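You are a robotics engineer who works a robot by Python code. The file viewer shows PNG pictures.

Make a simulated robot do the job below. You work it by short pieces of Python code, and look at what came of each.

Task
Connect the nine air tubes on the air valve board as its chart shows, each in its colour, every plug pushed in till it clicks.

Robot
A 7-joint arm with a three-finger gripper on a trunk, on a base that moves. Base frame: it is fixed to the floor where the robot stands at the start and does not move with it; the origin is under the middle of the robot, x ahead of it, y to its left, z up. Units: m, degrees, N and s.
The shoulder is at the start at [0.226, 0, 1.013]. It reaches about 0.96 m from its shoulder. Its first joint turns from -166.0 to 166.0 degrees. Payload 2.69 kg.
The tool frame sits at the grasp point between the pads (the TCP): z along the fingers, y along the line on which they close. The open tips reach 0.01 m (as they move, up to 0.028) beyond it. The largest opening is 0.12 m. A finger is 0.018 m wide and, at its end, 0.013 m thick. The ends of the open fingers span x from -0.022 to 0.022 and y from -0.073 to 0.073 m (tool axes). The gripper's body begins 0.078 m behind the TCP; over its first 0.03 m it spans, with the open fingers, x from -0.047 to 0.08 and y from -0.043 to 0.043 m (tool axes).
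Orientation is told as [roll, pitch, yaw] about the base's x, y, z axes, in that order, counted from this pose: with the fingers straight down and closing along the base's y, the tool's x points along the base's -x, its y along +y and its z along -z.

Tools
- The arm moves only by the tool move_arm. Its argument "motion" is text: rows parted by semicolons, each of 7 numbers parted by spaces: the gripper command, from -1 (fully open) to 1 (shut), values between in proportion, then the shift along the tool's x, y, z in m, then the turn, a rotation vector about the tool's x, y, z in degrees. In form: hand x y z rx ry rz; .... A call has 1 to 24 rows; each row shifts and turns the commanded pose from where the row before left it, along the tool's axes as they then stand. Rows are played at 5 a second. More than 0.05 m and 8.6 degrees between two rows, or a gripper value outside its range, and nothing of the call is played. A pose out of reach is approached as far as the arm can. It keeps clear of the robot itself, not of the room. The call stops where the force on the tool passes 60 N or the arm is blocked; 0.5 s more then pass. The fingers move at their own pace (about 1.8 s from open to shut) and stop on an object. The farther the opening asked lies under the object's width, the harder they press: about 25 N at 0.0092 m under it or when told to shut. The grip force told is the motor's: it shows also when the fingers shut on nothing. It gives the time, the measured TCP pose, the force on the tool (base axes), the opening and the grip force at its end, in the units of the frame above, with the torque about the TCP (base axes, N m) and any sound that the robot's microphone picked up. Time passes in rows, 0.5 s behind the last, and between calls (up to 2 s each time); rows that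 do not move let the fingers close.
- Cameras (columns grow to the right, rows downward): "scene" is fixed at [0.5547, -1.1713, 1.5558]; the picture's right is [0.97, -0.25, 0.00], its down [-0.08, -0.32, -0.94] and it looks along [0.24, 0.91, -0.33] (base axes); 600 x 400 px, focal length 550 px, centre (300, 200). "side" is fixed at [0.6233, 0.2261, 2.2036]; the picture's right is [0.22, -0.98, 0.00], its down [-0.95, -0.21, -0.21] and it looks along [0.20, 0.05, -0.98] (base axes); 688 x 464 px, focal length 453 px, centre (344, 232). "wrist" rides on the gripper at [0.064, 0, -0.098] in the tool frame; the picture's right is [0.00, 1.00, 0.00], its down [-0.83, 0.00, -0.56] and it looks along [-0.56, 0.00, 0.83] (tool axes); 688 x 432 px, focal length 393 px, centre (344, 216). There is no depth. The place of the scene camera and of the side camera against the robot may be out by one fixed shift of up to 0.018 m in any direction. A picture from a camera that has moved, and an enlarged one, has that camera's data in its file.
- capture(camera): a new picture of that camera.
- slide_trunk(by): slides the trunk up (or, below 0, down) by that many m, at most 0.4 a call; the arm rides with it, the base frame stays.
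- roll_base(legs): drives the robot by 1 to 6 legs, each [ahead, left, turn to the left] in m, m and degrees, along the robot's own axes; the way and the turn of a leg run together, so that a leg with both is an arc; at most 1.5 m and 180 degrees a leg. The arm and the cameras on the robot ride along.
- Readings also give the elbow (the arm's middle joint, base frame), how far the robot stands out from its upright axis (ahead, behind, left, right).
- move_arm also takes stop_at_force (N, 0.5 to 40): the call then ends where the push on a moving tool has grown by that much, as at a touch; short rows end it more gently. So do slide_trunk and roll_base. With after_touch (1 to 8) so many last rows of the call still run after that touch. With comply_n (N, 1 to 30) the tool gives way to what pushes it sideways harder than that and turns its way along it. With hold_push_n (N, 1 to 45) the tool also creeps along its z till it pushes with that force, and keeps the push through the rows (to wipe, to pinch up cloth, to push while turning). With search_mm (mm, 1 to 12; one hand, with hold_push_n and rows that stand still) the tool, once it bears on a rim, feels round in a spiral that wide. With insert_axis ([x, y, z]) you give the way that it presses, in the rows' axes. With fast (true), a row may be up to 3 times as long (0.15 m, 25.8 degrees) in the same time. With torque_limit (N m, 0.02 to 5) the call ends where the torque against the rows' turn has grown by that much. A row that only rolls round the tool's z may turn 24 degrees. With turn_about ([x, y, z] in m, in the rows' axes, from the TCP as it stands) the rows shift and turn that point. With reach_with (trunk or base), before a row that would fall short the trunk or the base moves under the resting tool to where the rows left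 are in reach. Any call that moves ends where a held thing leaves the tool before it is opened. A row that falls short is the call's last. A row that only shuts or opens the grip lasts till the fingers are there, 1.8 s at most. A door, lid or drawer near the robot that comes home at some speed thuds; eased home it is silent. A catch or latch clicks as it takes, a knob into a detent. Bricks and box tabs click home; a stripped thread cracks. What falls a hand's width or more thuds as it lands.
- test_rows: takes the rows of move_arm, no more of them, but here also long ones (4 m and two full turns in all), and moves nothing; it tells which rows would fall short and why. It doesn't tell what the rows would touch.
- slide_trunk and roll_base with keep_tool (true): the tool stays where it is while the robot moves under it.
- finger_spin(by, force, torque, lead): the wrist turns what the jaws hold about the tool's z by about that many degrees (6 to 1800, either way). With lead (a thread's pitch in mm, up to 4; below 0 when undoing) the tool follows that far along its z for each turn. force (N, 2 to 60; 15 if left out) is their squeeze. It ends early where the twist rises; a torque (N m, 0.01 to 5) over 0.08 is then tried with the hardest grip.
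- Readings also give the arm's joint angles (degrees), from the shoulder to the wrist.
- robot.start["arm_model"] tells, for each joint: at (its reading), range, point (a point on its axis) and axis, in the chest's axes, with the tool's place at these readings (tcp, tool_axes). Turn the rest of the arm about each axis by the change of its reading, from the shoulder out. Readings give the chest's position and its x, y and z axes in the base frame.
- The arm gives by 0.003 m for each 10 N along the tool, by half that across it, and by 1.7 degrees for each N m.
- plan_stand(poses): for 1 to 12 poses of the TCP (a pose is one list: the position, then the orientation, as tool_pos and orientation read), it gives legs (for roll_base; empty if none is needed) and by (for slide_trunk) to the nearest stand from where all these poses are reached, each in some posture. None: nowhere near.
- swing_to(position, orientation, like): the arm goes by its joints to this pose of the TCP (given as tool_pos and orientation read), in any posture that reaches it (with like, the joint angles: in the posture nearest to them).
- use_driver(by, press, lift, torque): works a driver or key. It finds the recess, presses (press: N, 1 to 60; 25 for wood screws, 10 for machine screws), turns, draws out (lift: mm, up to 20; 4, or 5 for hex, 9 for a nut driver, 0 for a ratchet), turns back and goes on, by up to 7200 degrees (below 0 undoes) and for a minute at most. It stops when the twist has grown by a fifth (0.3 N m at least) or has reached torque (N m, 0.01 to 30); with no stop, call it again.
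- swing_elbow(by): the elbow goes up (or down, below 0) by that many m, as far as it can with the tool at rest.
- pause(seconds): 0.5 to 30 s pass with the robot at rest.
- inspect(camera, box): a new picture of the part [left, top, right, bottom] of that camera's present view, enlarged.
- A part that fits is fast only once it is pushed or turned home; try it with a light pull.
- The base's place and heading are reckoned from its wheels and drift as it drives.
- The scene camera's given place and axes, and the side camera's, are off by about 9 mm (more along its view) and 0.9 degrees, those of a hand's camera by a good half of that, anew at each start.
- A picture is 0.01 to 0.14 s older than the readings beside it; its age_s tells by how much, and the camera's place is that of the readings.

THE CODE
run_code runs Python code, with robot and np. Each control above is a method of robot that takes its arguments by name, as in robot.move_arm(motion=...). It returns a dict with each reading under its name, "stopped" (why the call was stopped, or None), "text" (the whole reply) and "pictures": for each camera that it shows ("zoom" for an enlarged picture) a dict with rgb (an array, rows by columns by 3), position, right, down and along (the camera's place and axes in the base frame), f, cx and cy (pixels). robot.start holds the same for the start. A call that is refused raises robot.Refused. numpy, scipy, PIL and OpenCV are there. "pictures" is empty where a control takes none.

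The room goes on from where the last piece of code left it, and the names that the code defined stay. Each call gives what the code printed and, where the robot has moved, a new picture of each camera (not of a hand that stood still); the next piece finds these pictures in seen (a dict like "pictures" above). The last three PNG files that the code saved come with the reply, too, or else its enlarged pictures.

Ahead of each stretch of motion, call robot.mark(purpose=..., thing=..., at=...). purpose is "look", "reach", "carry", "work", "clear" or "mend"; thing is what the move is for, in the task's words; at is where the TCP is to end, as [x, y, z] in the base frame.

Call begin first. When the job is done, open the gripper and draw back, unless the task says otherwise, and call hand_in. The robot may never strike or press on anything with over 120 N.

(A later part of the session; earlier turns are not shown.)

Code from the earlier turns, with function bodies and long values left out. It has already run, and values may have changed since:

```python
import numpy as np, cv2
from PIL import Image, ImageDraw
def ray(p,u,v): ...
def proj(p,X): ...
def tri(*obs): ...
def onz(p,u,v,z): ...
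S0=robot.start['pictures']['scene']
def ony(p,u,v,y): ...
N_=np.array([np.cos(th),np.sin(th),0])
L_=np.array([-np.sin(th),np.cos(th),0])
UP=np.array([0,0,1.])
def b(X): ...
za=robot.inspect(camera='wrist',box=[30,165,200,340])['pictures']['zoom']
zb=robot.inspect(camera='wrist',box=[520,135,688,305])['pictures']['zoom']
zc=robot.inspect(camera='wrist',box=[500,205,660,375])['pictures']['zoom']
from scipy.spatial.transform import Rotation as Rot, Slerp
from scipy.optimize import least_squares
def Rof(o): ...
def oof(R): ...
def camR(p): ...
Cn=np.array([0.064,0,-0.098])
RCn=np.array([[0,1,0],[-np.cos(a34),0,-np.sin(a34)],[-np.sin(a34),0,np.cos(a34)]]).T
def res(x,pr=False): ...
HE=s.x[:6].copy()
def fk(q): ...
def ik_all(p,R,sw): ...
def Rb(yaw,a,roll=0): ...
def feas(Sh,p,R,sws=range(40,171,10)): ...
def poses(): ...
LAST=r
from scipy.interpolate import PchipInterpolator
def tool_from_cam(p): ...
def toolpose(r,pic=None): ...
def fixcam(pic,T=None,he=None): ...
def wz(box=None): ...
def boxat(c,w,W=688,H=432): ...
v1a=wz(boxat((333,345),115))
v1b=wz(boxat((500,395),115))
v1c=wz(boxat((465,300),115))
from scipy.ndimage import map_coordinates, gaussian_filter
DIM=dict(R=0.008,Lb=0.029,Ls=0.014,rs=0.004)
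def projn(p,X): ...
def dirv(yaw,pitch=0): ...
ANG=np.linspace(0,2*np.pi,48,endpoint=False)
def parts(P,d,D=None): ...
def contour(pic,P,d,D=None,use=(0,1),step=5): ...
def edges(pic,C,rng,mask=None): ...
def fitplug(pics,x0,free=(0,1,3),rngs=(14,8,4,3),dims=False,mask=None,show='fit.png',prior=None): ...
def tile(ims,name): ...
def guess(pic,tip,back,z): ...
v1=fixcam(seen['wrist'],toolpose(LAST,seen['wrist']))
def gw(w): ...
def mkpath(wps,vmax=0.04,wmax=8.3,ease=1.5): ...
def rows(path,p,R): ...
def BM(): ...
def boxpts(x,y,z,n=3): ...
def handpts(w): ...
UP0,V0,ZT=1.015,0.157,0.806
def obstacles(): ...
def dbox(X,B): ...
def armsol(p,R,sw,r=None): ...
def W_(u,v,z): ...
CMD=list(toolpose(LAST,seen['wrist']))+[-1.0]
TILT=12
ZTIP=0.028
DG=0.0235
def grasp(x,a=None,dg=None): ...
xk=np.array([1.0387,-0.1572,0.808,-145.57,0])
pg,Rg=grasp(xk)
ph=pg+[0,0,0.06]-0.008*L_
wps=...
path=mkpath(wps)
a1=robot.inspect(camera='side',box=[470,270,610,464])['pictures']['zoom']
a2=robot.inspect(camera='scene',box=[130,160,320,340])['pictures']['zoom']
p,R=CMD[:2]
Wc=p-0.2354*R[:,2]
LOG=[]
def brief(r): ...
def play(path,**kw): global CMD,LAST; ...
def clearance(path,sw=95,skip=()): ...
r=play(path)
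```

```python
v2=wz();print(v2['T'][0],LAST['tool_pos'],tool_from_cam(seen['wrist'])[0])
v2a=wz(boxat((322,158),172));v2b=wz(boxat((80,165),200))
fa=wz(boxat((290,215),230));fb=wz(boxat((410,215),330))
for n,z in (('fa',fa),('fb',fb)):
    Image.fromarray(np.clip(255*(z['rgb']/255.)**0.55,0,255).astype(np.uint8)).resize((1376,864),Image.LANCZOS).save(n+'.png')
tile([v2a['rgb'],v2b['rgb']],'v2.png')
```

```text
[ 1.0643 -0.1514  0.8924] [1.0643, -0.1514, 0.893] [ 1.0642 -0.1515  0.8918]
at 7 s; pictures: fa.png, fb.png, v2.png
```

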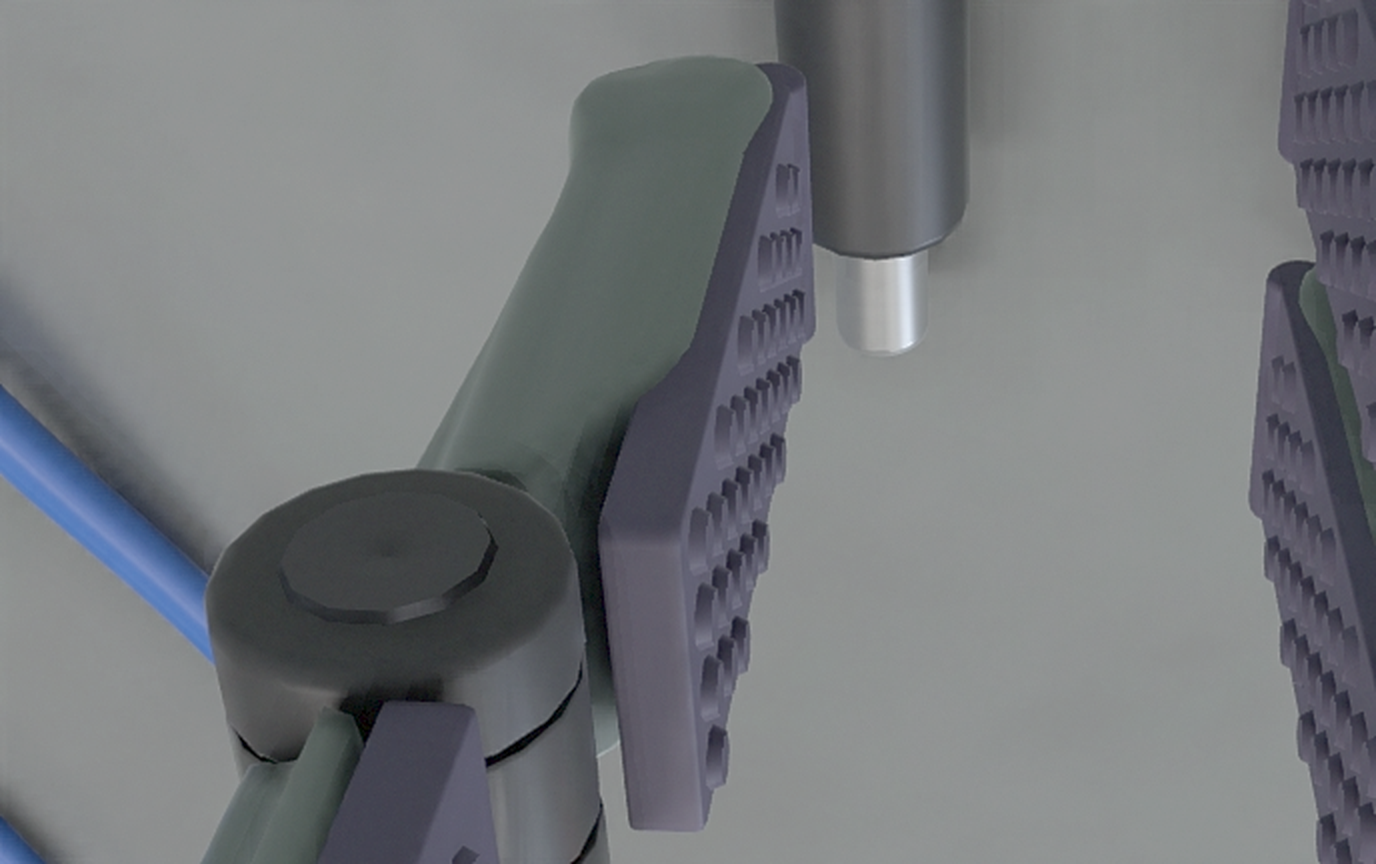

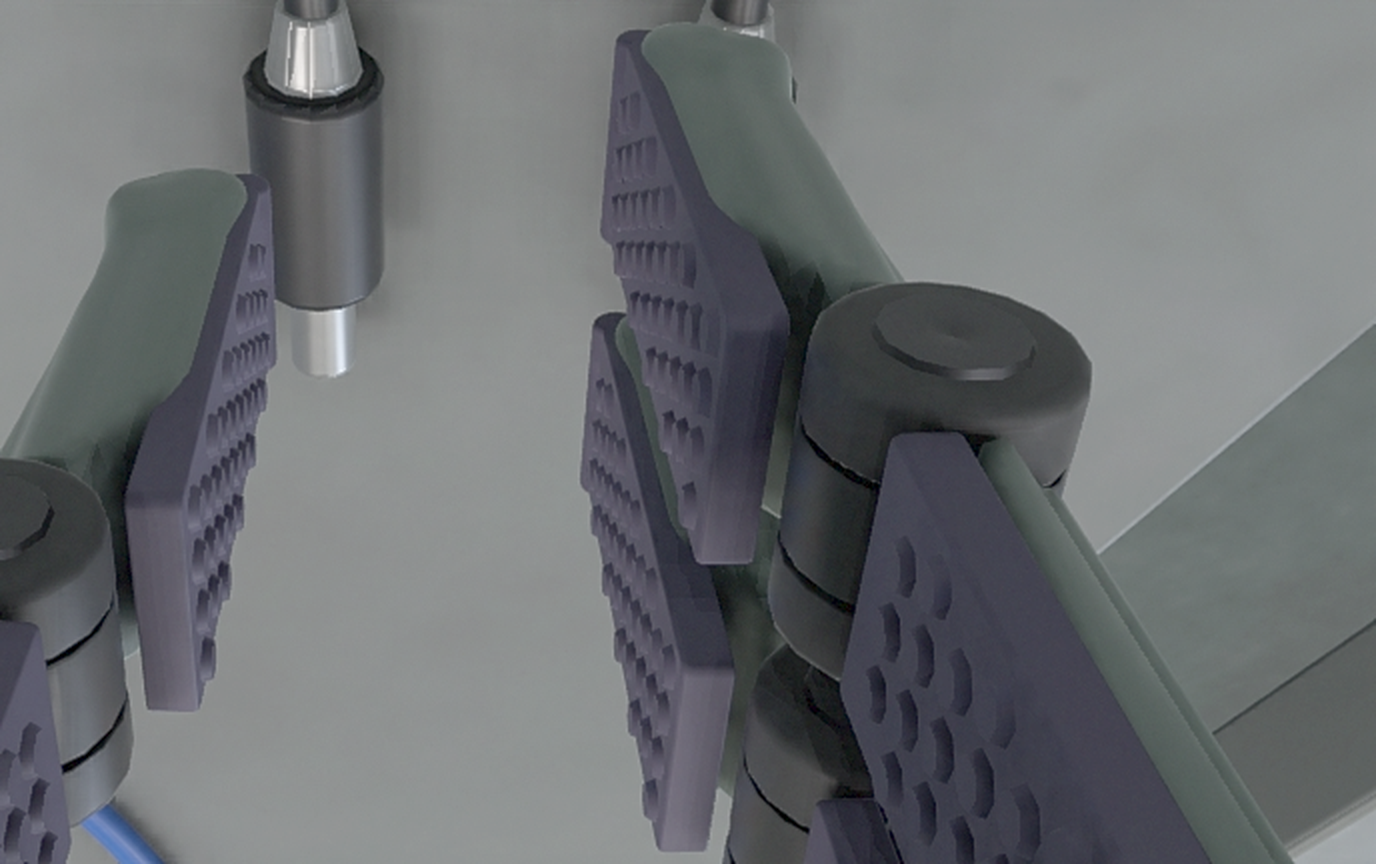

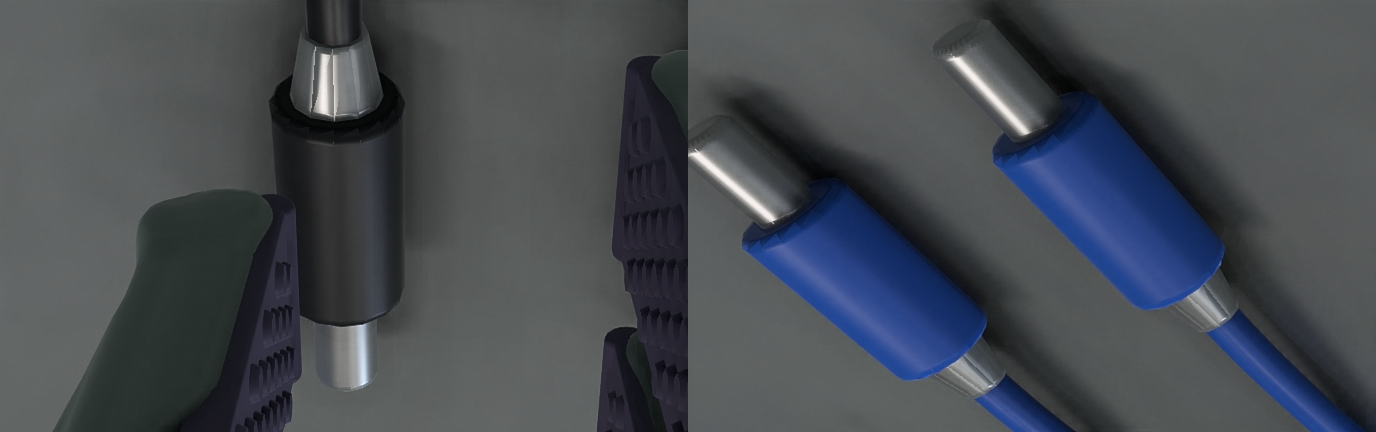

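```python
DIM.update(R=0.0077,Lb=0.0285,Ls=0.0144,rs=0.0041)
OBS=[] # (name, pic, uv)
def addplug(nm,pic,x):
    P=x[:3];d=dirv(x[3],x[4])
    OBS.append((nm+'_t',pic,projn(pic,P+x[7]*d)));OBS.append((nm+'_b',pic,projn(pic,P-x[6]*d)))
for nm,pic,t,bk in (('kR1',v1a,(417,86),(520,250)),('bR1',v1c,(525,236),(352,70)),('bR2',v1c,(298,360),(127,208)),
   ('kR1',v2a,(346,370),(334,25)),('bR2',v2b,(960-688,40),(1222-688,316)),('bR1',v2b,(715-688,135),(990-688,385))):
    x,e,g=fitplug([pic],guess(pic,t,bk,0.808),dims=True,show=nm+'.png');print(nm,x,e,g);addplug(nm,pic,x)
PADS=[(za,0,-1,0.12,[(388,558),(720,174),(478,750),(771,344)],[(777,57),(843,291)]),
     (zb,0.013,1,0.12,[(1180,517),(770,149),(1053,748),(700,347)],[(697,40),(614,297)]),
     (zc,-0.013,1,0.12,[(940,598),(633,175),(848,767),(579,330)],[(576,54),(510,264)]),
     (fa,0,-1,0.028,[(706,540),None,(723,755),None],[(803,72),(815,333)]),
     (fb,0.013,1,0.028,[None,None,(685,500),None],[(616,38),(601,236)]),
     (fb,-0.013,1,0.028,[None,None,(646,798),None],[(594,322),(582,485)])]
def BA(verbose=True):
    names=sorted({o[0] for o in OBS});poses=[];pid=[]
    for o in OBS:
        k=[i for i,T in enumerate(poses) if np.allclose(T[0],o[1]['T'][0])]
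        if not k: poses.append(o[1]['T']);k=[len(poses)-1]
        pid.append(k[0])
    X0=[]
    for n in names:
        oo=[(o[1],*o[2]) for o in OBS if o[0]==n];X0.append(tri(*oo)[0] if len(oo)>1 else onz(*oo[0],0.81))
    nP=len(poses);nX=len(names)
    def f(x):
        he=x[:6];sx,zb_,zt_,y1,ex,y2,dz,t1,t2=x[6:15];dP=x[15:15+6*nP].reshape(-1,6);X=x[15+6*nP:].reshape(-1,3);out=[]
        C=Cn+he[:3];R=RCn@Rot.from_rotvec(he[3:6]).as_matrix()
        for z,xc,s,w,st,tp in PADS:
            yy,d,t=(y1,0,t1) if w>0.1 else (y2,dz,t2)
            P=[(xc+sx,s*(yy+t),zb_+d),(xc+sx,s*yy,zt_+d),(xc-sx,s*(yy+t),zb_+d),(xc-sx,s*yy,zt_+d),(xc+ex,s*yy,0.0097+d),(xc-ex,s*yy,0.0097+d)]
            for Y,uv in zip(P,st+tp):
                if uv is None: continue
                c=R.T@(np.array(Y)-C);out+=[(z['cx']+z['f']*c[0]/c[2]-uv[0]/2)/2,(z['cy']+z['f']*c[1]/c[2]-uv[1]/2)/2]
        out+=[(y1-.06)/.0003,(y2-.014)/.0003,t1/.0005,t2/.0005]+list(he[:3]/.004)+list(he[3:]/.01)
        for (n,pic,uv),i in zip(OBS,pid):
            T=(poses[i][0]+dP[i,:3],Rot.from_rotvec(dP[i,3:]).as_matrix()@poses[i][1])
            out+=list((projn(fixcam(pic,T,he),X[names.index(n)])-uv)/1.0)
        out+=list((dP/np.array([.0006]*3+[.002]*3)).ravel())
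        return np.array(out)
    s=least_squares(f,np.r_[HE,0.0063,-0.0347,-0.0005,0.06,0.0087,0.014,0.018,0,0,np.zeros(6*nP),np.ravel(X0)],x_scale=0.001)
    sd=np.sqrt(np.diag(np.linalg.pinv(s.jac.T@s.jac)));X=dict(zip(names,s.x[15+6*nP:].reshape(-1,3)))
    if verbose:
        print('he mm',s.x[:3]*1000,'deg',np.degrees(s.x[3:6]),'sd',sd[:3]*1000,np.degrees(sd[3:6]));print('pads',s.x[6:15],'rms',np.sqrt(np.mean(s.fun**2)),'max',np.abs(s.fun).max())
        d=s.x[15:15+6*nP].reshape(-1,6);print(np.c_[d[:,:3]*1000,np.degrees(d[:,3:])].round(2))
        for n in names: print(n,X[n],b(X[n]))
    return s.x[:6],X
he,X=BA()
for n in ('kR1','bR1','bR2'): print(n,np.linalg.norm(X[n+'_t']-X[n+'_b']))
```

```text
kR1 [   1.0387   -0.1572    0.808  -145.5618    0.        0.0076    0.0293    0.0145    0.0042] 0.08633800722315063 0.9920634920634921
bR1 [ 0.9621 -0.0306  0.808  54.4623  0.      0.008   0.0288  0.0148  0.0042] 0.05109665174185983 1.0
bR2 [ 0.9992 -0.0581  0.808  54.4005  0.      0.0079  0.0289  0.0148  0.0042] 0.03706389533259369 0.990990990990991
kR1 [   1.0138   -0.1698    0.808  -144.8316    0.        0.0082    0.0312    0.0167    0.0026] 0.4280421810234666 0.896551724137931
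bR2 [ 0.9716 -0.065   0.808  53.2662  0.      0.0084  0.031   0.0157  0.0038] 0.5167049705427154 0.8333333333333334
bR1 [ 0.9326 -0.037   0.808  51.9059  0.      0.0084  0.0308  0.0146  0.0042] 0.6314735746932394 0.7272727272727273
he mm [ 2.391  -1.759  -1.3682] deg [ 0.5601  0.0081 -0.5948] sd [0.3319 0.2633 0.4819] [0.1508 0.107  0.0496]
pads [ 0.0062 -0.0338 -0.0003  0.0602  0.0088  0.0142  0.0182  0.0007  0.0009] rms 0.8453885593009419 max 3.3180172354327624
[[ 0.11  0.14  0.51 -0.09 -0.08 -0.01]
 [-0.11 -0.14 -0.51  0.12 -0.02  0.03]]
bR1_b [ 0.9351 -0.065   0.825 ] [ 0.9123 -0.2152  0.825 ]
bR1_t [ 0.9595 -0.0321  0.8243] [ 0.9417 -0.1868  0.8243]
bR2_b [ 0.9705 -0.0909  0.8248] [ 0.943  -0.2466  0.8248]
bR2_t [ 0.9954 -0.0571  0.8242] [ 0.9731 -0.2172  0.8242]
kR1_b [ 1.0482 -0.1468  0.8245] [ 1.0106 -0.3143  0.8245]
kR1_t [ 1.013  -0.1709  0.825 ] [ 0.9721 -0.3324  0.825 ]
kR1 0.042589089949968253
bR1 0.040937217116958684
bR2 0.042021566898386854
at 7 s; pictures: kR1.png, bR2.png, bR1.png
```

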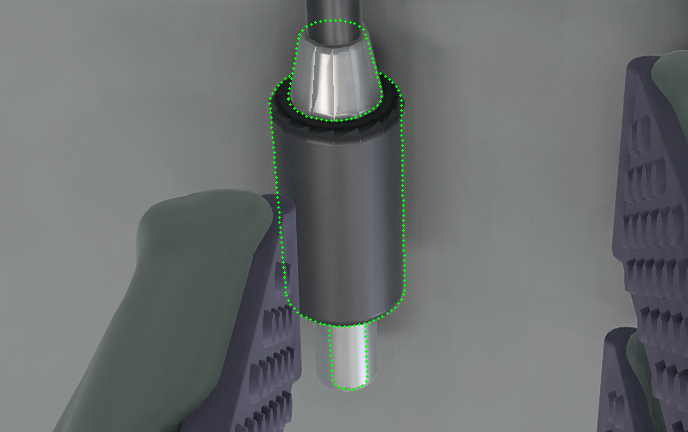

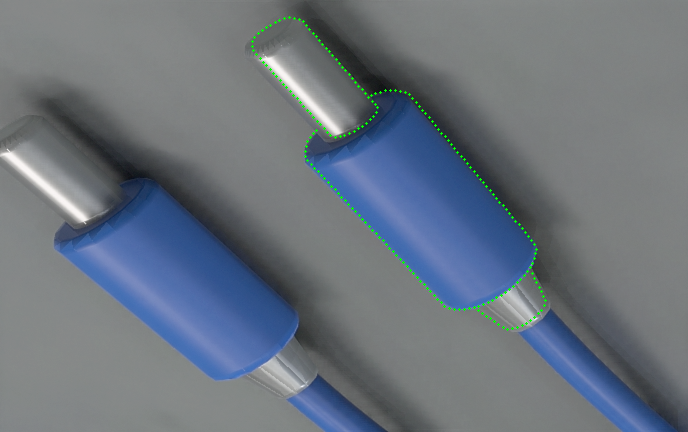

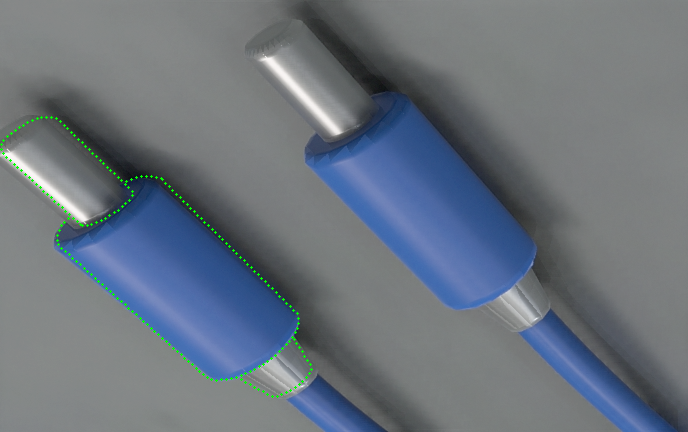

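```python
HE=he.copy();DIM.update(R=0.0075,Lb=0.028,Ls=0.014,rs=0.004);ZT=0.817;ZTIP=0.0282
v1a,v1b,v1c,v1,v2,v2a,v2b=[fixcam(v) for v in (v1a,v1b,v1c,v1,v2,v2a,v2b)]
x0=[*(X['kR1_t']-0.014*dirv(-145.5)),-145.5,0]
xk,e,g=fitplug([v1a,v2a],x0,free=(0,1,2,3),rngs=(5,3,2));print(xk,e,g)
print(fitplug([v2a],xk[:5],free=(0,1,2,3),rngs=(4,3,2),show=None))
print('board corner',b(onz(v1,435,376,ZT)),'table edge',b(onz(v1,222,300,ZT)))
for zz_ in (0.876,0.88,0.884): print('port',b(onz(v1b,504,259,zz_)),b(onz(v1b,312,134,zz_-0.02)),b(onz(v1b,590,139,zz_-0.02)))
print(b(onz(v1b,20,102,ZT)),b(onz(v1b,680,114,ZT)))
```

```text
[   1.0243   -0.1629    0.8239 -145.8903    0.        0.0075    0.028     0.014     0.004 ] 0.7643088704220748 0.9745454545454545
(array([   1.0235,   -0.1635,    0.8229, -145.7903,    0.    ,    0.0075,    0.028 ,    0.014 ,    0.004 ]), 0.49706164273338405, 0.9583333333333334)
board corner [ 1.0686 -0.2247  0.817 ] table edge [ 0.9512 -0.4547  0.817 ]
port [ 1.0222 -0.1532  0.876 ] [ 1.0186 -0.1795  0.856 ] [ 1.0187 -0.1317  0.856 ]
port [ 1.0158 -0.1565  0.88  ] [ 1.0127 -0.1821  0.86  ] [ 1.0128 -0.1351  0.86  ]
port [ 1.0093 -0.1598  0.884 ] [ 1.0069 -0.1847  0.864 ] [ 1.007  -0.1385  0.864 ]
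[ 1.0669 -0.2136  0.817 ] [ 1.0672 -0.0834  0.817 ]
at 7 s; pictures: fit.png
```

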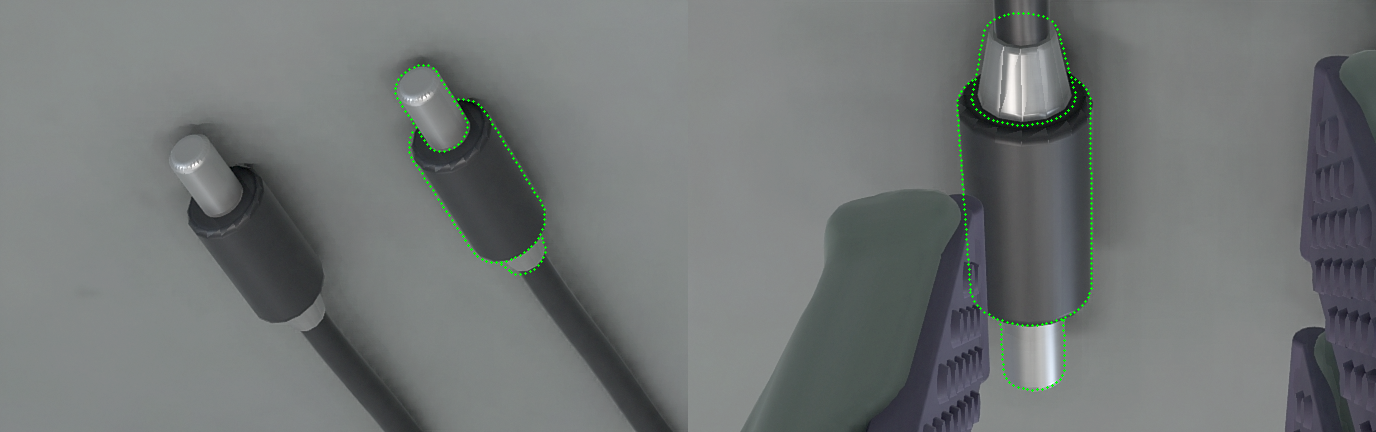

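```python
UP0,V0=1.017,0.149
xk=np.array([1.0240,-0.1631,0.8242,-145.85,0]);DG=0.023
def sync():
    global CMD
    T=toolpose(LAST,robot.capture(camera='wrist')['pictures']['wrist']);CMD=[T[0],T[1],CMD[2]];return T
CMD=[v2['T'][0],v2['T'][1],CMD[2]]
pg,Rg=grasp(xk);print(pg)
def descend(pg,Rg,g,over=0.004):
    path=mkpath([tuple(CMD),(pg+[0,0,0.018],Rg,g),(pg+[0,0,0.004],Rg,g)],vmax=0.02,ease=1.5)
    play(path)
    path=[(pg+[0,0,z],Rg,g) for z in np.arange(0.003,-over-1e-6,-0.001)]
    return play(path,stop_at_force=2)
r=descend(pg,Rg,gw(.028));print(r['text'])
v3=wz(boxat((350,190),250))
a=robot.inspect(camera='scene',box=[355,300,425,360])
```

```text
[ 1.0474 -0.1472  0.8492]
t 8.3 pos [1.0475, -0.1459, 0.8529] ori [0.4, -12.2, -145.9] F [-0.8, -0.1, 0.0] w 0.0279 gf 0.1 stop None
    joint angles: [63.9, 103.4, -99.0, 66.3, 100.7, -98.4, 156.4]
    joints allow a turn about the tool's z of: [20.0, -320.0]
    meas-cmd mm [ 0.1  1.3 -0.3] deg [-0.44 -0.05  0.03]
t 9.5 pos [1.049, -0.1446, 0.8538] ori [0.4, -12.1, -145.9] F [0.3, -1.5, 0.0] w 0.0279 gf 0.0 stop stopped in row 4: the force on the tool changed by as much as was asked; the commanded pose now lies on the row's line, as far along as the tool got
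    joint angles: [63.9, 103.2, -99.0, 66.3, 100.6, -98.3, 156.4]
    joints allow a turn about the tool's z of: [10.0, -320.0]
    stopped in row 4: the force on the tool changed by as much as was asked; the commanded pose now lies on the row's line, as far along as the tool got
t: 9.5
tool_pos: [1.049, -0.1446, 0.8538]
orientation: [0.4, -12.1, -145.9]
contact_force: [0.3, -1.5, 0.0]
ft_torque: [-0.01, -0.02, 0.0]
width: 0.0279
gripper_force: 0.0
joint angles: [63.9, 103.2, -99.0, 66.3, 100.6, -98.3, 156.4]
elbow: [0.7268, -0.153, 1.0893]
joints allow a turn about the tool's z of: [10.0, -320.0]
trunk travel left (down, up): [-0.59, 0.023]
robot x, y, heading: [0.2733, 0.0726, 9.9]
stands out: [0.833, 0.306, 0.306, 0.39]
chest position: [0.3947, 0.0957, 1.0118]
chest axes: [[0.9854, 0.1705, 0.0], [-0.1705, 0.9854, 0.0], [0.0, 0.0, 1.0]]
stopped in row 4: the force on the tool changed by as much as was asked; the commanded pose now lies on the row's line, as far along as the tool got
at 9 s; pictures: scene, wrist, side, 053_zoom.png, 054_zoom.png
```

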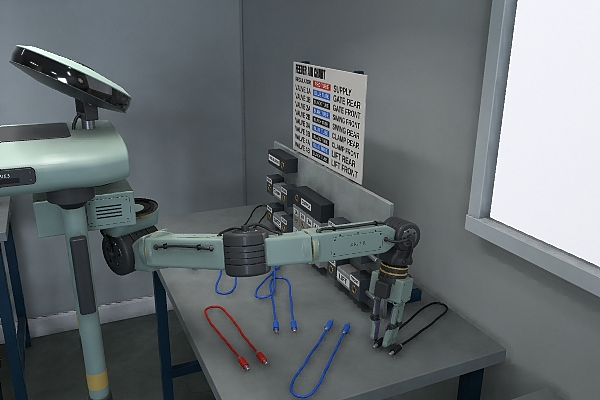

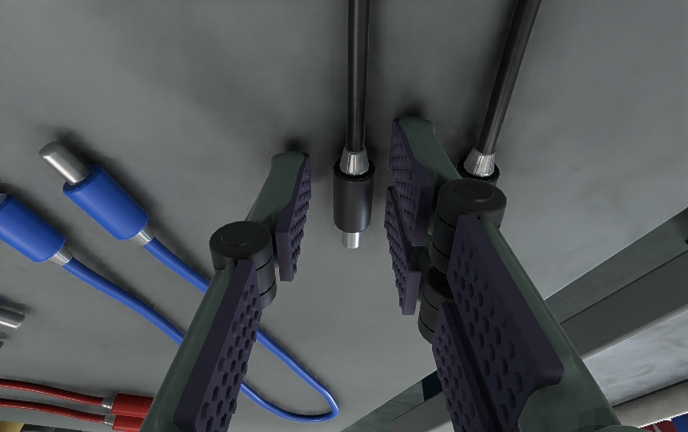

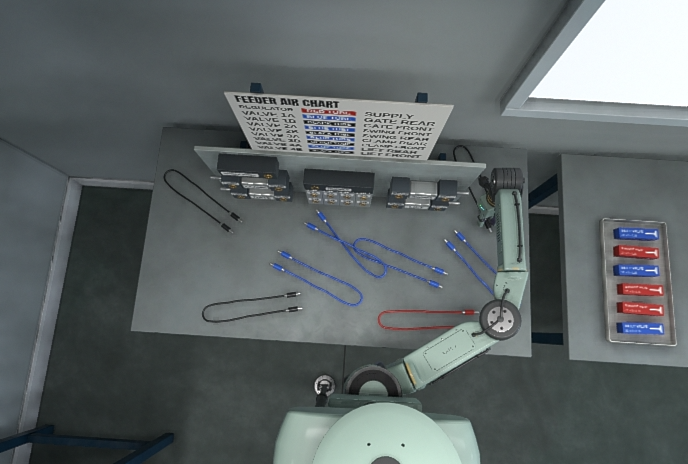

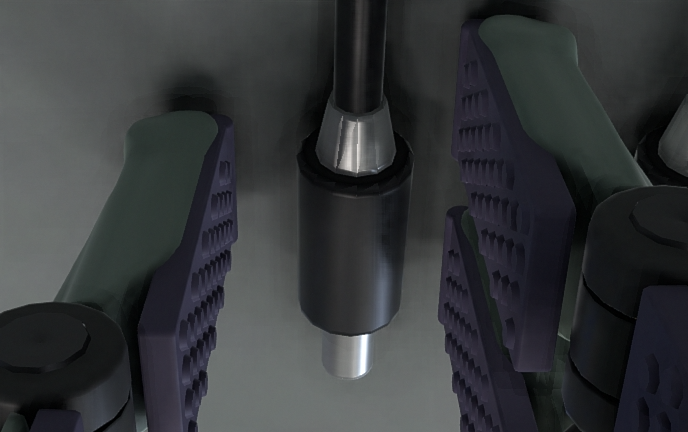

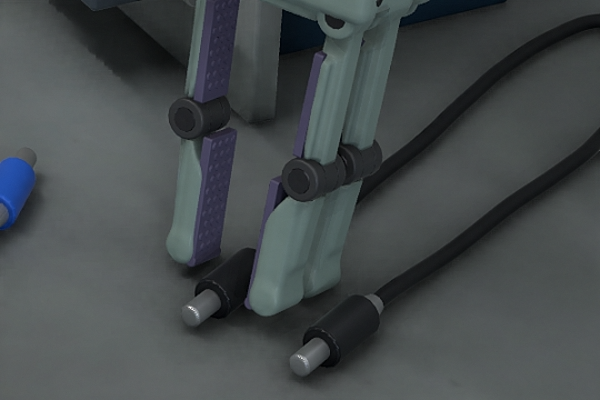

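```python
def intool(pic,x):
    p,R=pic['T'];P=R.T@(x[:3]-p);d=R.T@dirv(x[3],x[4]);return P,d
def tiplow(T,zt=None):
    p,R=T;zt=zt or ZTIP;return min((p+R@np.array([0.022,y,zt]))[2] for y in (0.014,0.027))
x,e,g=fitplug([v3],xk[:5],free=(0,1,2,3),rngs=(14,8,4,3));print(x,e,g);print(v3['T'][0],tool_from_cam(seen['wrist'])[0],oof(v3['T'][1]))
print('plug in tool',*intool(v3,x),'tip gap',tiplow(v3['T'])-(x[2]-0.0075))
```

```text
[   1.0243   -0.1635    0.8228 -146.0535    0.        0.0075    0.028     0.014     0.004 ] 0.4307828488292384 0.9145299145299145
[ 1.0486 -0.1447  0.852 ] [ 1.0482 -0.1449  0.8501] [   0.3673  -12.1134 -145.7316]
plug in tool [-0.0239  0.0016  0.0349] [-0.9777 -0.007   0.2098] tip gap 0.004538405923094624
at 9 s; pictures: fit.png
```

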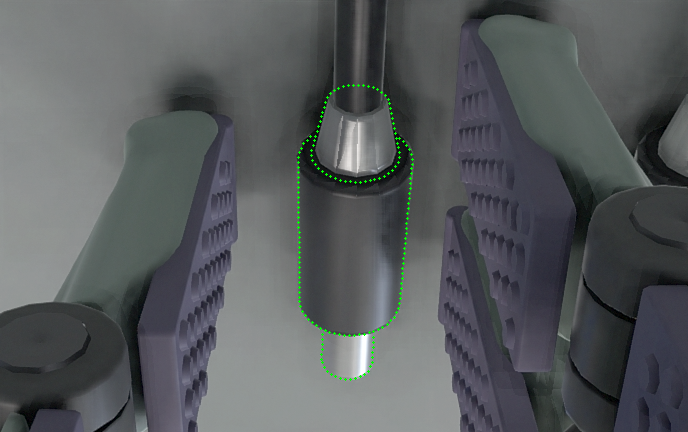

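```python
Tc=tool_from_cam(seen['wrist']);CMD=[Tc[0],Tc[1],CMD[2]]
sh=0.0015*CMD[1][:,1]+0.0012*dirv(-145.85)
path=[(CMD[0]+sh*min(1,(i+1)/2)+[0,0,-0.001*(i+1)],CMD[1],CMD[2]) for i in range(8)]
r=play(path,stop_at_force=4);print(tool_from_cam(robot.capture(camera='wrist')['pictures']['wrist'])[0])
v3=wz(boxat((350,190),250))
x,e,g=fitplug([v3],xk[:5],free=(0,1,2,3),rngs=(20,8,4,3));print(x,e,g)
print('plug in tool',*intool(v3,x),'tip gap',tiplow(v3['T'])-(x[2]-0.0075))
```

```text
t 10.8 pos [1.0466, -0.1465, 0.8521] ori [0.4, -12.1, -145.9] F [0.7, 0.3, 0.1] w 0.0279 gf 0.0 stop stopped in row 4: the force on the tool changed by as much as was asked; the commanded pose now lies on the row's line, as far along as the tool got
    joint angles: [64.1, 103.2, -98.8, 66.5, 100.4, -98.3, 156.4]
    joints allow a turn about the tool's z of: [10.0, -320.0]
    stopped in row 4: the force on the tool changed by as much as was asked; the commanded pose now lies on the row's line, as far along as the tool got
[ 1.0469 -0.147   0.8516]
[   1.023    -0.1645    0.8224 -146.0486    0.        0.0075    0.028     0.014     0.004 ] 0.39831506062181105 0.8403361344537815
plug in tool [-0.0228  0.001   0.035 ] [-0.9777 -0.0074  0.2099] tip gap 0.004835210986528393
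at 11 s; pictures: scene, wrist, side, fit.png
```

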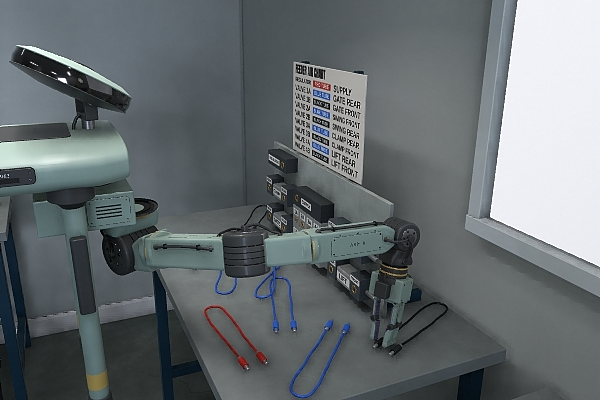

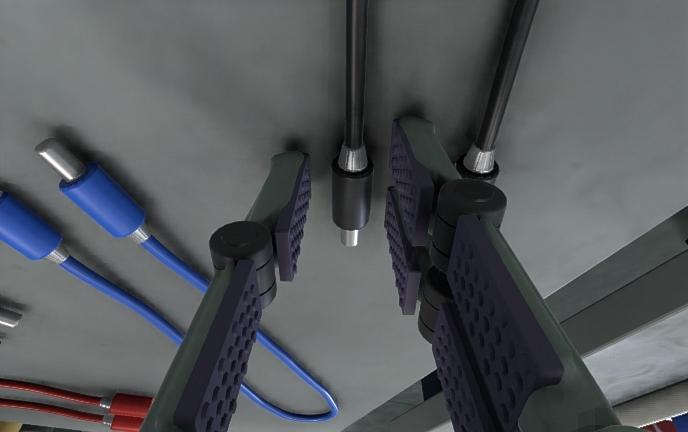

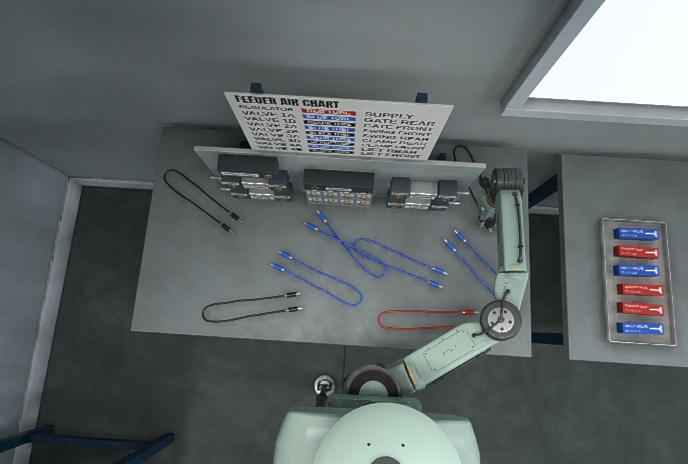

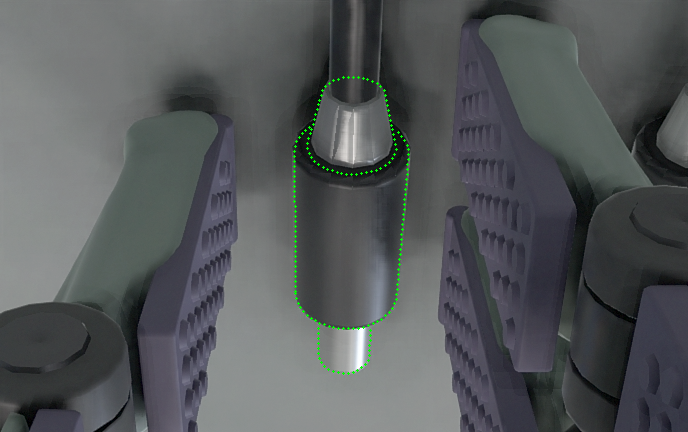

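```python
sync()
r=play([(CMD[0],CMD[1],1.0)])
v4=wz(boxat((350,190),250))
x,e,g=fitplug([v4],x[:5],free=(0,1,2,3),rngs=(14,8,4,3));print(x,e,g)
print('plug in tool',*intool(v4,x))
a=robot.inspect(camera='scene',box=[360,310,420,360])['pictures']['zoom']
Image.fromarray(np.clip(255*(a['rgb']/255.)**0.6,0,255).astype(np.uint8)).save('s.png')
```

```text
t 11.8 pos [1.0464, -0.1479, 0.8532] ori [0.4, -12.1, -145.9] F [-0.3, -0.4, -0.1] w 0.014 gf 24.7 stop None
    mean force: [0.19, -0.25, 0.03]
    joint angles: [64.2, 103.2, -98.8, 66.5, 100.4, -98.3, 156.2]
    joints allow a turn about the tool's z of: [10.0, -320.0]
    meas-cmd mm [-0.3 -1.2  1.3] deg [-0.01 -0.03 -0.19]
[   1.0196   -0.1659    0.8196 -146.9488    0.        0.0075    0.028     0.014     0.004 ] 0.7014572601107048 0.7796610169491526
plug in tool [-0.0251 -0.0001  0.039 ] [-0.9775 -0.024   0.2095]
at 12 s; pictures: scene, wrist, side, fit.png, s.png
```

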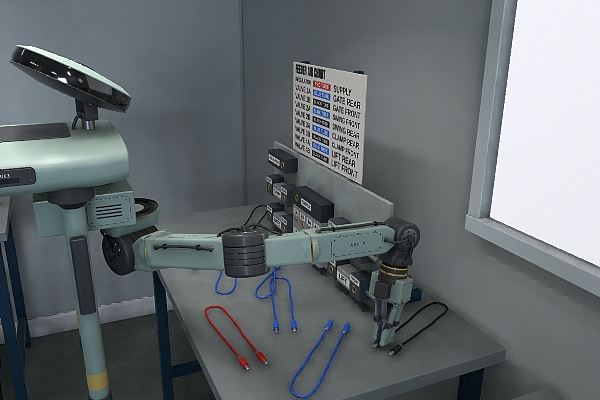

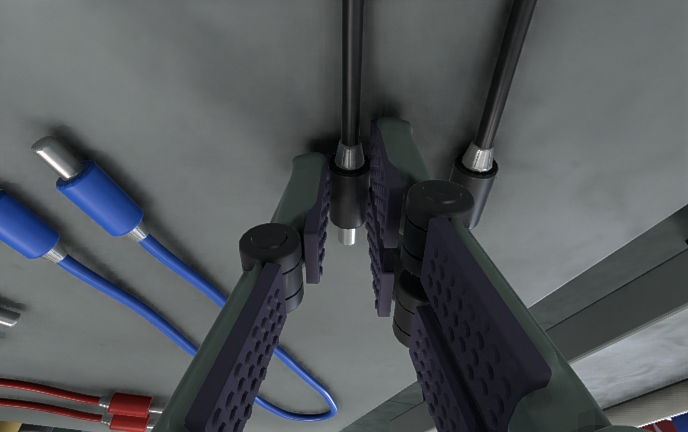

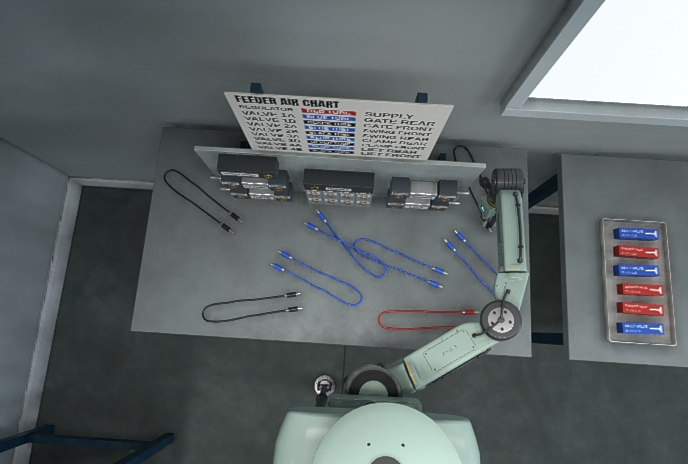

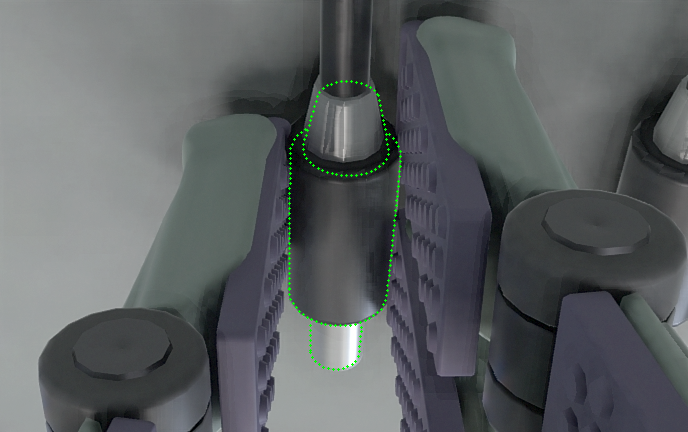

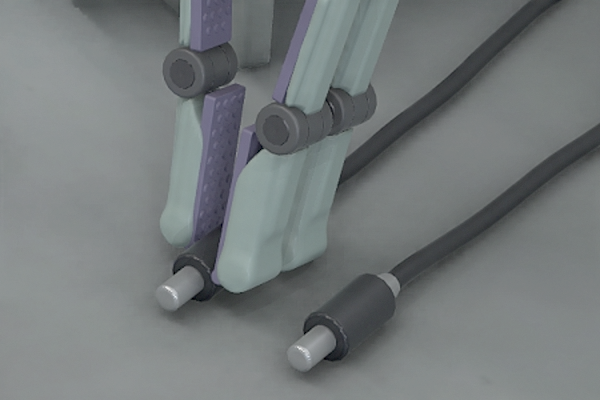

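```python
robot.mark(purpose='carry',thing='black tube plug to LIFT FRONT',at=list(map(float,W_(0.99,-0.155,0.905))))
p0,Rr=CMD[0],CMD[1]
path=mkpath([tuple(CMD),(p0+[0,0,0.02]+0.004*dirv(-145.85),Rr,1),(p0+[0,0,0.055]+0.05*dirv(-160),Rof([0,-12,-135]),1)],vmax=0.025)
clearance(path);r=play(path)
v5=wz(boxat((350,190),200))
P,d=intool(v4,x);T=v5['T'];Pw=T[0]+T[1]@np.array([-0.0228,0,0.035]);dw=T[1]@d
x5,e,g=fitplug([v5],[*Pw,np.degrees(np.arctan2(dw[1],dw[0])),0],free=(0,1,2,3,4),rngs=(14,8,4,3));print(x5,e,g)
print('plug in tool',*intool(v5,x5))
c=proj(S0,Pw);a=robot.inspect(camera='scene',box=boxat(c+[0,-8],75,600,400))['pictures']['zoom']
Image.fromarray(np.clip(255*(a['rgb']/255.)**0.6,0,255).astype(np.uint8)).save('s.png')
```

```text
clear {'link': (0.044, 'rodRlo', 0), 'body': (0.03, 'rodRhi', 0), 'cam': (0.01, 'board', 2), 'neck': (0.023, 'board', 0), 'fore': (0.027, 'board', 0), 'j6': (0.006, 'board', 0)}
q min [  65.   99.  -90.   66.   93. -107.  148.] max [  74.  102.  -86.   77.   95. -104.  157.]
t 13.1 pos [0.9998, -0.1647, 0.9077] ori [0.0, -12.1, -135.3] F [-0.4, 0.0, -0.2] w 0.014 gf 24.8 stop None
    joint angles: [73.6, 108.4, -93.9, 77.4, 102.3, -100.6, 147.7]
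    joints allow a turn about the tool's z of: [20.0, -320.0]
    meas-cmd mm [ 0.  -0.9  0.8] deg [-0.07  0.07 -0.3 ]
[   0.9798   -0.1834    0.8787 -135.3692   -0.0825    0.0075    0.028     0.014     0.004 ] 0.522002877064572 0.7181208053691275
plug in tool [-0.0212 -0.0001  0.0335] [-0.9774 -0.0048  0.2114]
at 13 s; pictures: scene, wrist, side, fit.png, s.png
```

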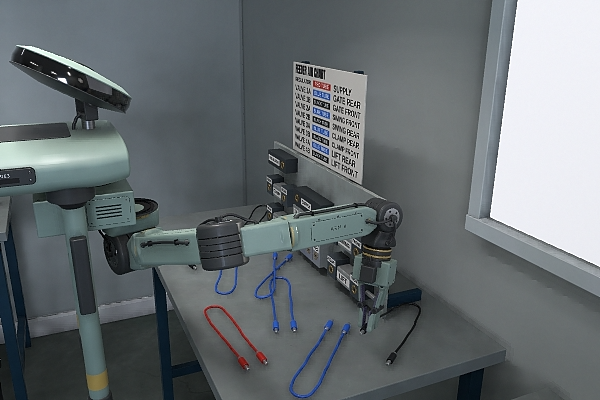

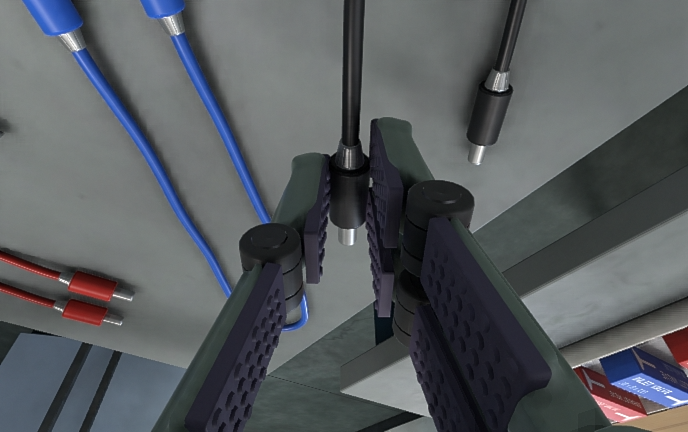

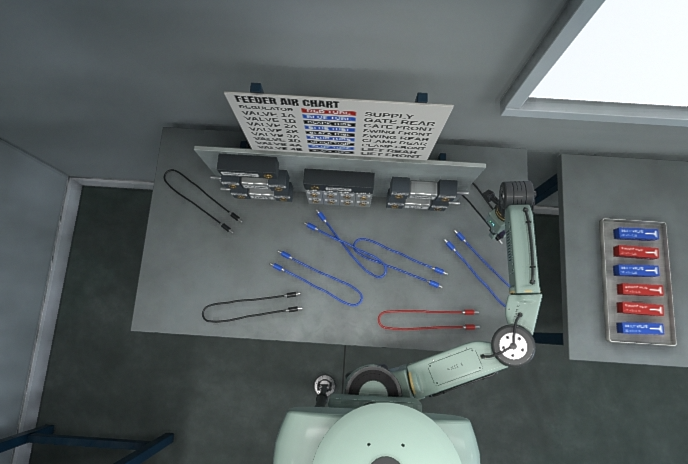

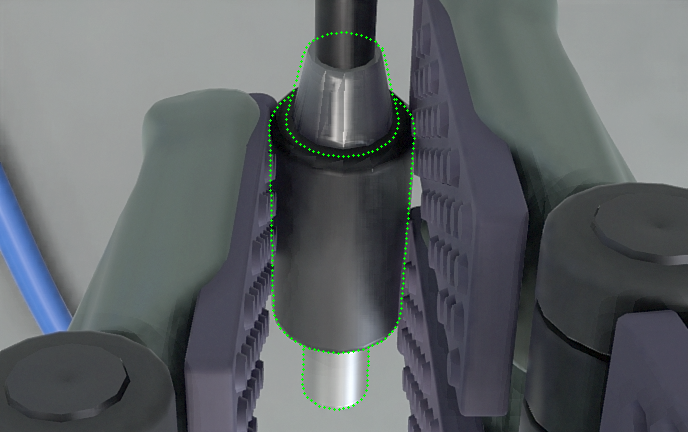

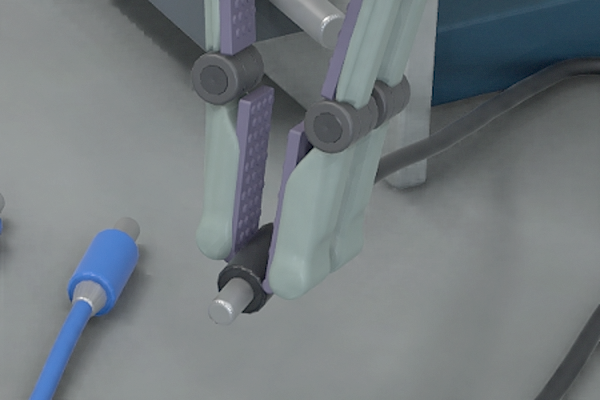

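```python
YB=9.3
def hold_pose(tip,Pt,dt,roll=0,yaw=None):
    "tool pose that puts the held plug's tip at tip, its axis along the board normal"
    a=np.degrees(np.arctan2(dt[2],-dt[0]));e=np.degrees(np.arcsin(dt[1]))
    Rn=Rot.from_euler('z',(YB if yaw is None else yaw),degrees=True).as_matrix()@Rot.from_euler('x',roll,degrees=True).as_matrix()@Rof([0,-a,-e])
    return tip-Rn@(Pt+0.014*dt),Rn
Pt,dt=np.array([-0.0215,0,0.033]),np.array([-0.978,0,0.208])
pp,Rp=hold_pose(W_(1.016-0.03,-0.156,0.884),Pt,dt);print(b(pp),oof(Rp))
wps=[tuple(CMD),(W_(0.85,-0.325,0.95),Rof([0,-12,-108]),1),(W_(0.80,-0.27,0.965),Rof([0,-12,-65]),1),(W_(0.84,-0.19,0.95),Rof([0,-12,-15]),1),(W_(0.90,-0.16,0.925),Rof([0,-12,6]),1),(pp,Rp,1)]
path=mkpath(wps,vmax=0.03);print(len(path));clearance(path)
r=play(path)
```

```text
[ 0.9441 -0.156   0.9118] [ -0.     -12.0067   9.3   ]
21
clear {'fing': (0.046, 'cylRlo', 20), 'box': (0.044, 'cylRhi', 20), 'cam': (0.015, 'rodRhi', 0), 'j6': (0.047, 'board', 0)}
q min [  75.  103.  -86.   80.   95. -107.   31.] max [107. 107. -68. 126. 105. -85. 147.]
t 17.7 pos [0.9585, 0.0017, 0.9126] ori [0.2, -11.9, 9.2] F [-0.7, 0.3, -0.2] w 0.0144 gf 24.3 stop None
    joint angles: [83.5, 97.3, -74.6, 113.5, 96.8, -90.8, 32.3]
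    joints allow a turn about the tool's z of: [140.0, -200.0]
    meas-cmd mm [1.6 3.1 0.8] deg [ 0.18  0.14 -0.06]
at 18 s; pictures: scene, wrist, side
```

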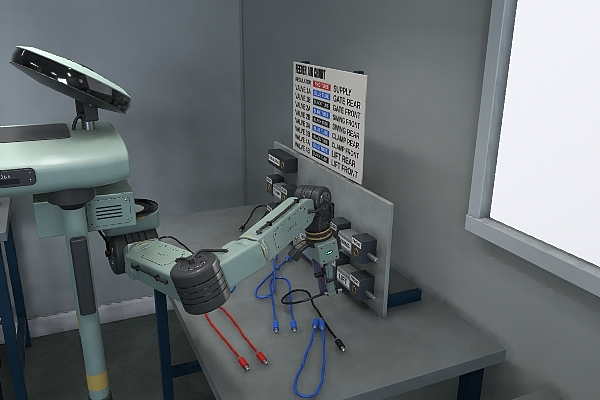

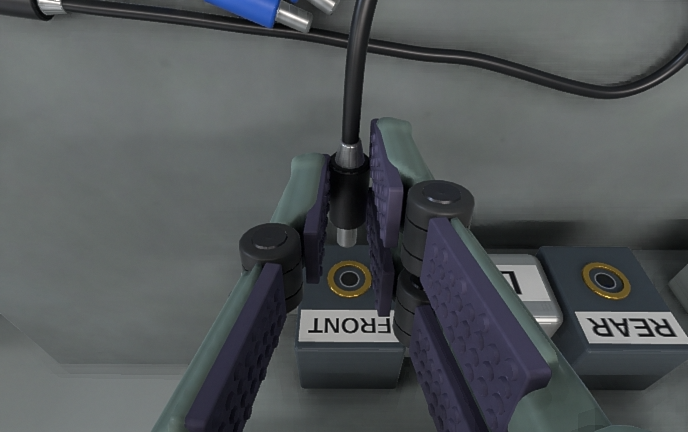

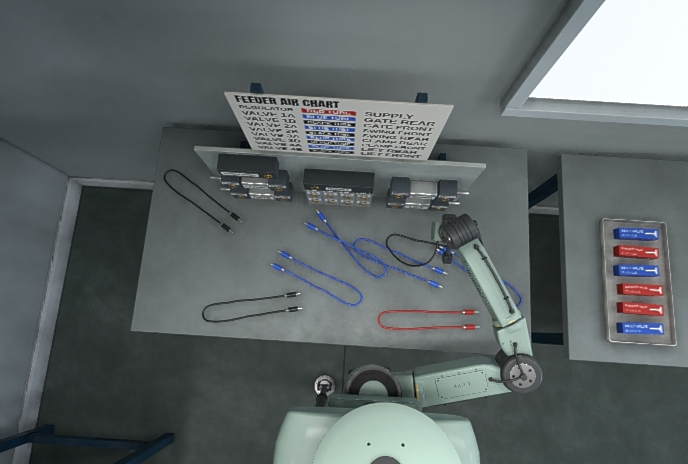

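```python
RING=dict(Ro=0.0115,Ri=0.0085)
def ringpts(C,r,n=None):
    n=N_ if n is None else n;l=np.cross(UP,n);return C+r*(np.cos(ANG)[:,None]*l+np.sin(ANG)[:,None]*UP)
def goldness(pic):
    if 'gold' not in pic:
        a=pic['rgb'].astype(float);pic['gold']=gaussian_filter(np.clip((a[...,0]+a[...,1]*.3-1.3*a[...,2])/(a.sum(-1)+20),0,.3),1)
    return pic['gold']
def fitring(pics,C0,free=(0,1,2),rad=False,rngs=(12,6,3),show='ring.png'):
    "C0 and result in board axes; front face of the brass ring"
    x=np.r_[C0,RING['Ro'],RING['Ri']];fr=list(free)+([3,4] if rad else [])
    for rg in rngs:
        dat=[]
        for pic in pics:
            G=goldness(pic);c=projn(pic,W_(*x[:3]));up=(pic['position']-W_(*x[:3]));up-=N_*(up@N_);up/=np.linalg.norm(up)
            for k,sg in ((3,-1),(4,1)):
                P3=ringpts(W_(*x[:3]),x[k]);uv=projn(pic,P3);t=np.roll(uv,-1,0)-np.roll(uv,1,0);n=np.c_[t[:,1],-t[:,0]];n/=np.linalg.norm(n,axis=1)[:,None];n*=np.sign(((uv-c)*n).sum(1))[:,None]
                s=np.arange(-rg,rg+.01,.5);Y=uv[:,None]+s[None,:,None]*n[:,None]-.5
                V=map_coordinates(G,[Y[...,1],Y[...,0]],order=1,mode='nearest');D=sg*np.gradient(V,axis=1);j=D.argmax(1)
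                facing=((P3-W_(*x[:3]))@up)/x[k]
                ok=(D.max(1)>0.008)&(j>0)&(j<len(s)-1)&((facing<0.25) if k==3 else (facing>-0.25))
                dat.append((pic,k,ok,uv+s[j][:,None]*n,n))
        def rs(y):
            z=x.copy();z[fr]=y
            return np.concatenate([((projn(pic,ringpts(W_(*z[:3]),z[k]))-E)*n).sum(1)[ok] for pic,k,ok,E,n in dat])
        s_=least_squares(rs,x[fr],x_scale=1e-3,loss='cauchy',f_scale=max(rg/5,.7));x[fr]=s_.x
    ims=[]
    for pic in pics:
        im=np.clip(255*(pic['rgb']/255.)**0.65,0,255).astype(np.uint8).copy()
        for k in (3,4):
            for c in projn(pic,ringpts(W_(*x[:3]),x[k])): cv2.circle(im,(int(c[0]),int(c[1])),1,(255,0,255),-1)
        c=projn(pic,W_(*x[:3]));cv2.circle(im,(int(c[0]),int(c[1])),2,(255,0,255),-1);ims.append(im)
    if show: tile(ims,show)
    return x,float(np.median(np.abs(s_.fun))),len(s_.fun)
v6=wz(boxat((350,190),200));v6p=wz(boxat((349,275),115));v6r=wz(boxat((606,280),115))
C,e=tri((v1b,505,259),(v6p,*projn(v6p,onz(wz(),349,279,0.88))));print(b(C),e)
print(fitring([v1b,v6p],b(C),rad=True))
T=v6['T'];Pw=T[0]+T[1]@Pt;dw=T[1]@dt
x6,e,g=fitplug([v6],[*Pw,np.degrees(np.arctan2(dw[1],dw[0])),0],free=(0,1,2,3,4),rngs=(14,8,4,3));print(x6,e,g)
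print('plug in tool',*intool(v6,x6))
s6=robot.inspect(camera='scene',box=boxat((340,283),75,600,400))['pictures']['zoom']
Image.fromarray(np.clip(255*(s6['rgb']/255.)**0.6,0,255).astype(np.uint8)).resize((1200,800),Image.LANCZOS).save('s.png')
```

```text
[ 1.0254 -0.1519  0.8752] [0.001, 0.001]
(array([ 1.0277, -0.1517,  0.8741,  0.0114,  0.0081]), 0.4960413535208462, 66)
[0.9853 0.0058 0.884  8.4802 2.3492 0.0075 0.028  0.014  0.004 ] 0.5568477840147764 0.8116883116883117
plug in tool [-0.0211 -0.0003  0.0327] [-0.9861 -0.0139  0.1658]
at 18 s; pictures: ring.png, fit.png, s.png
```

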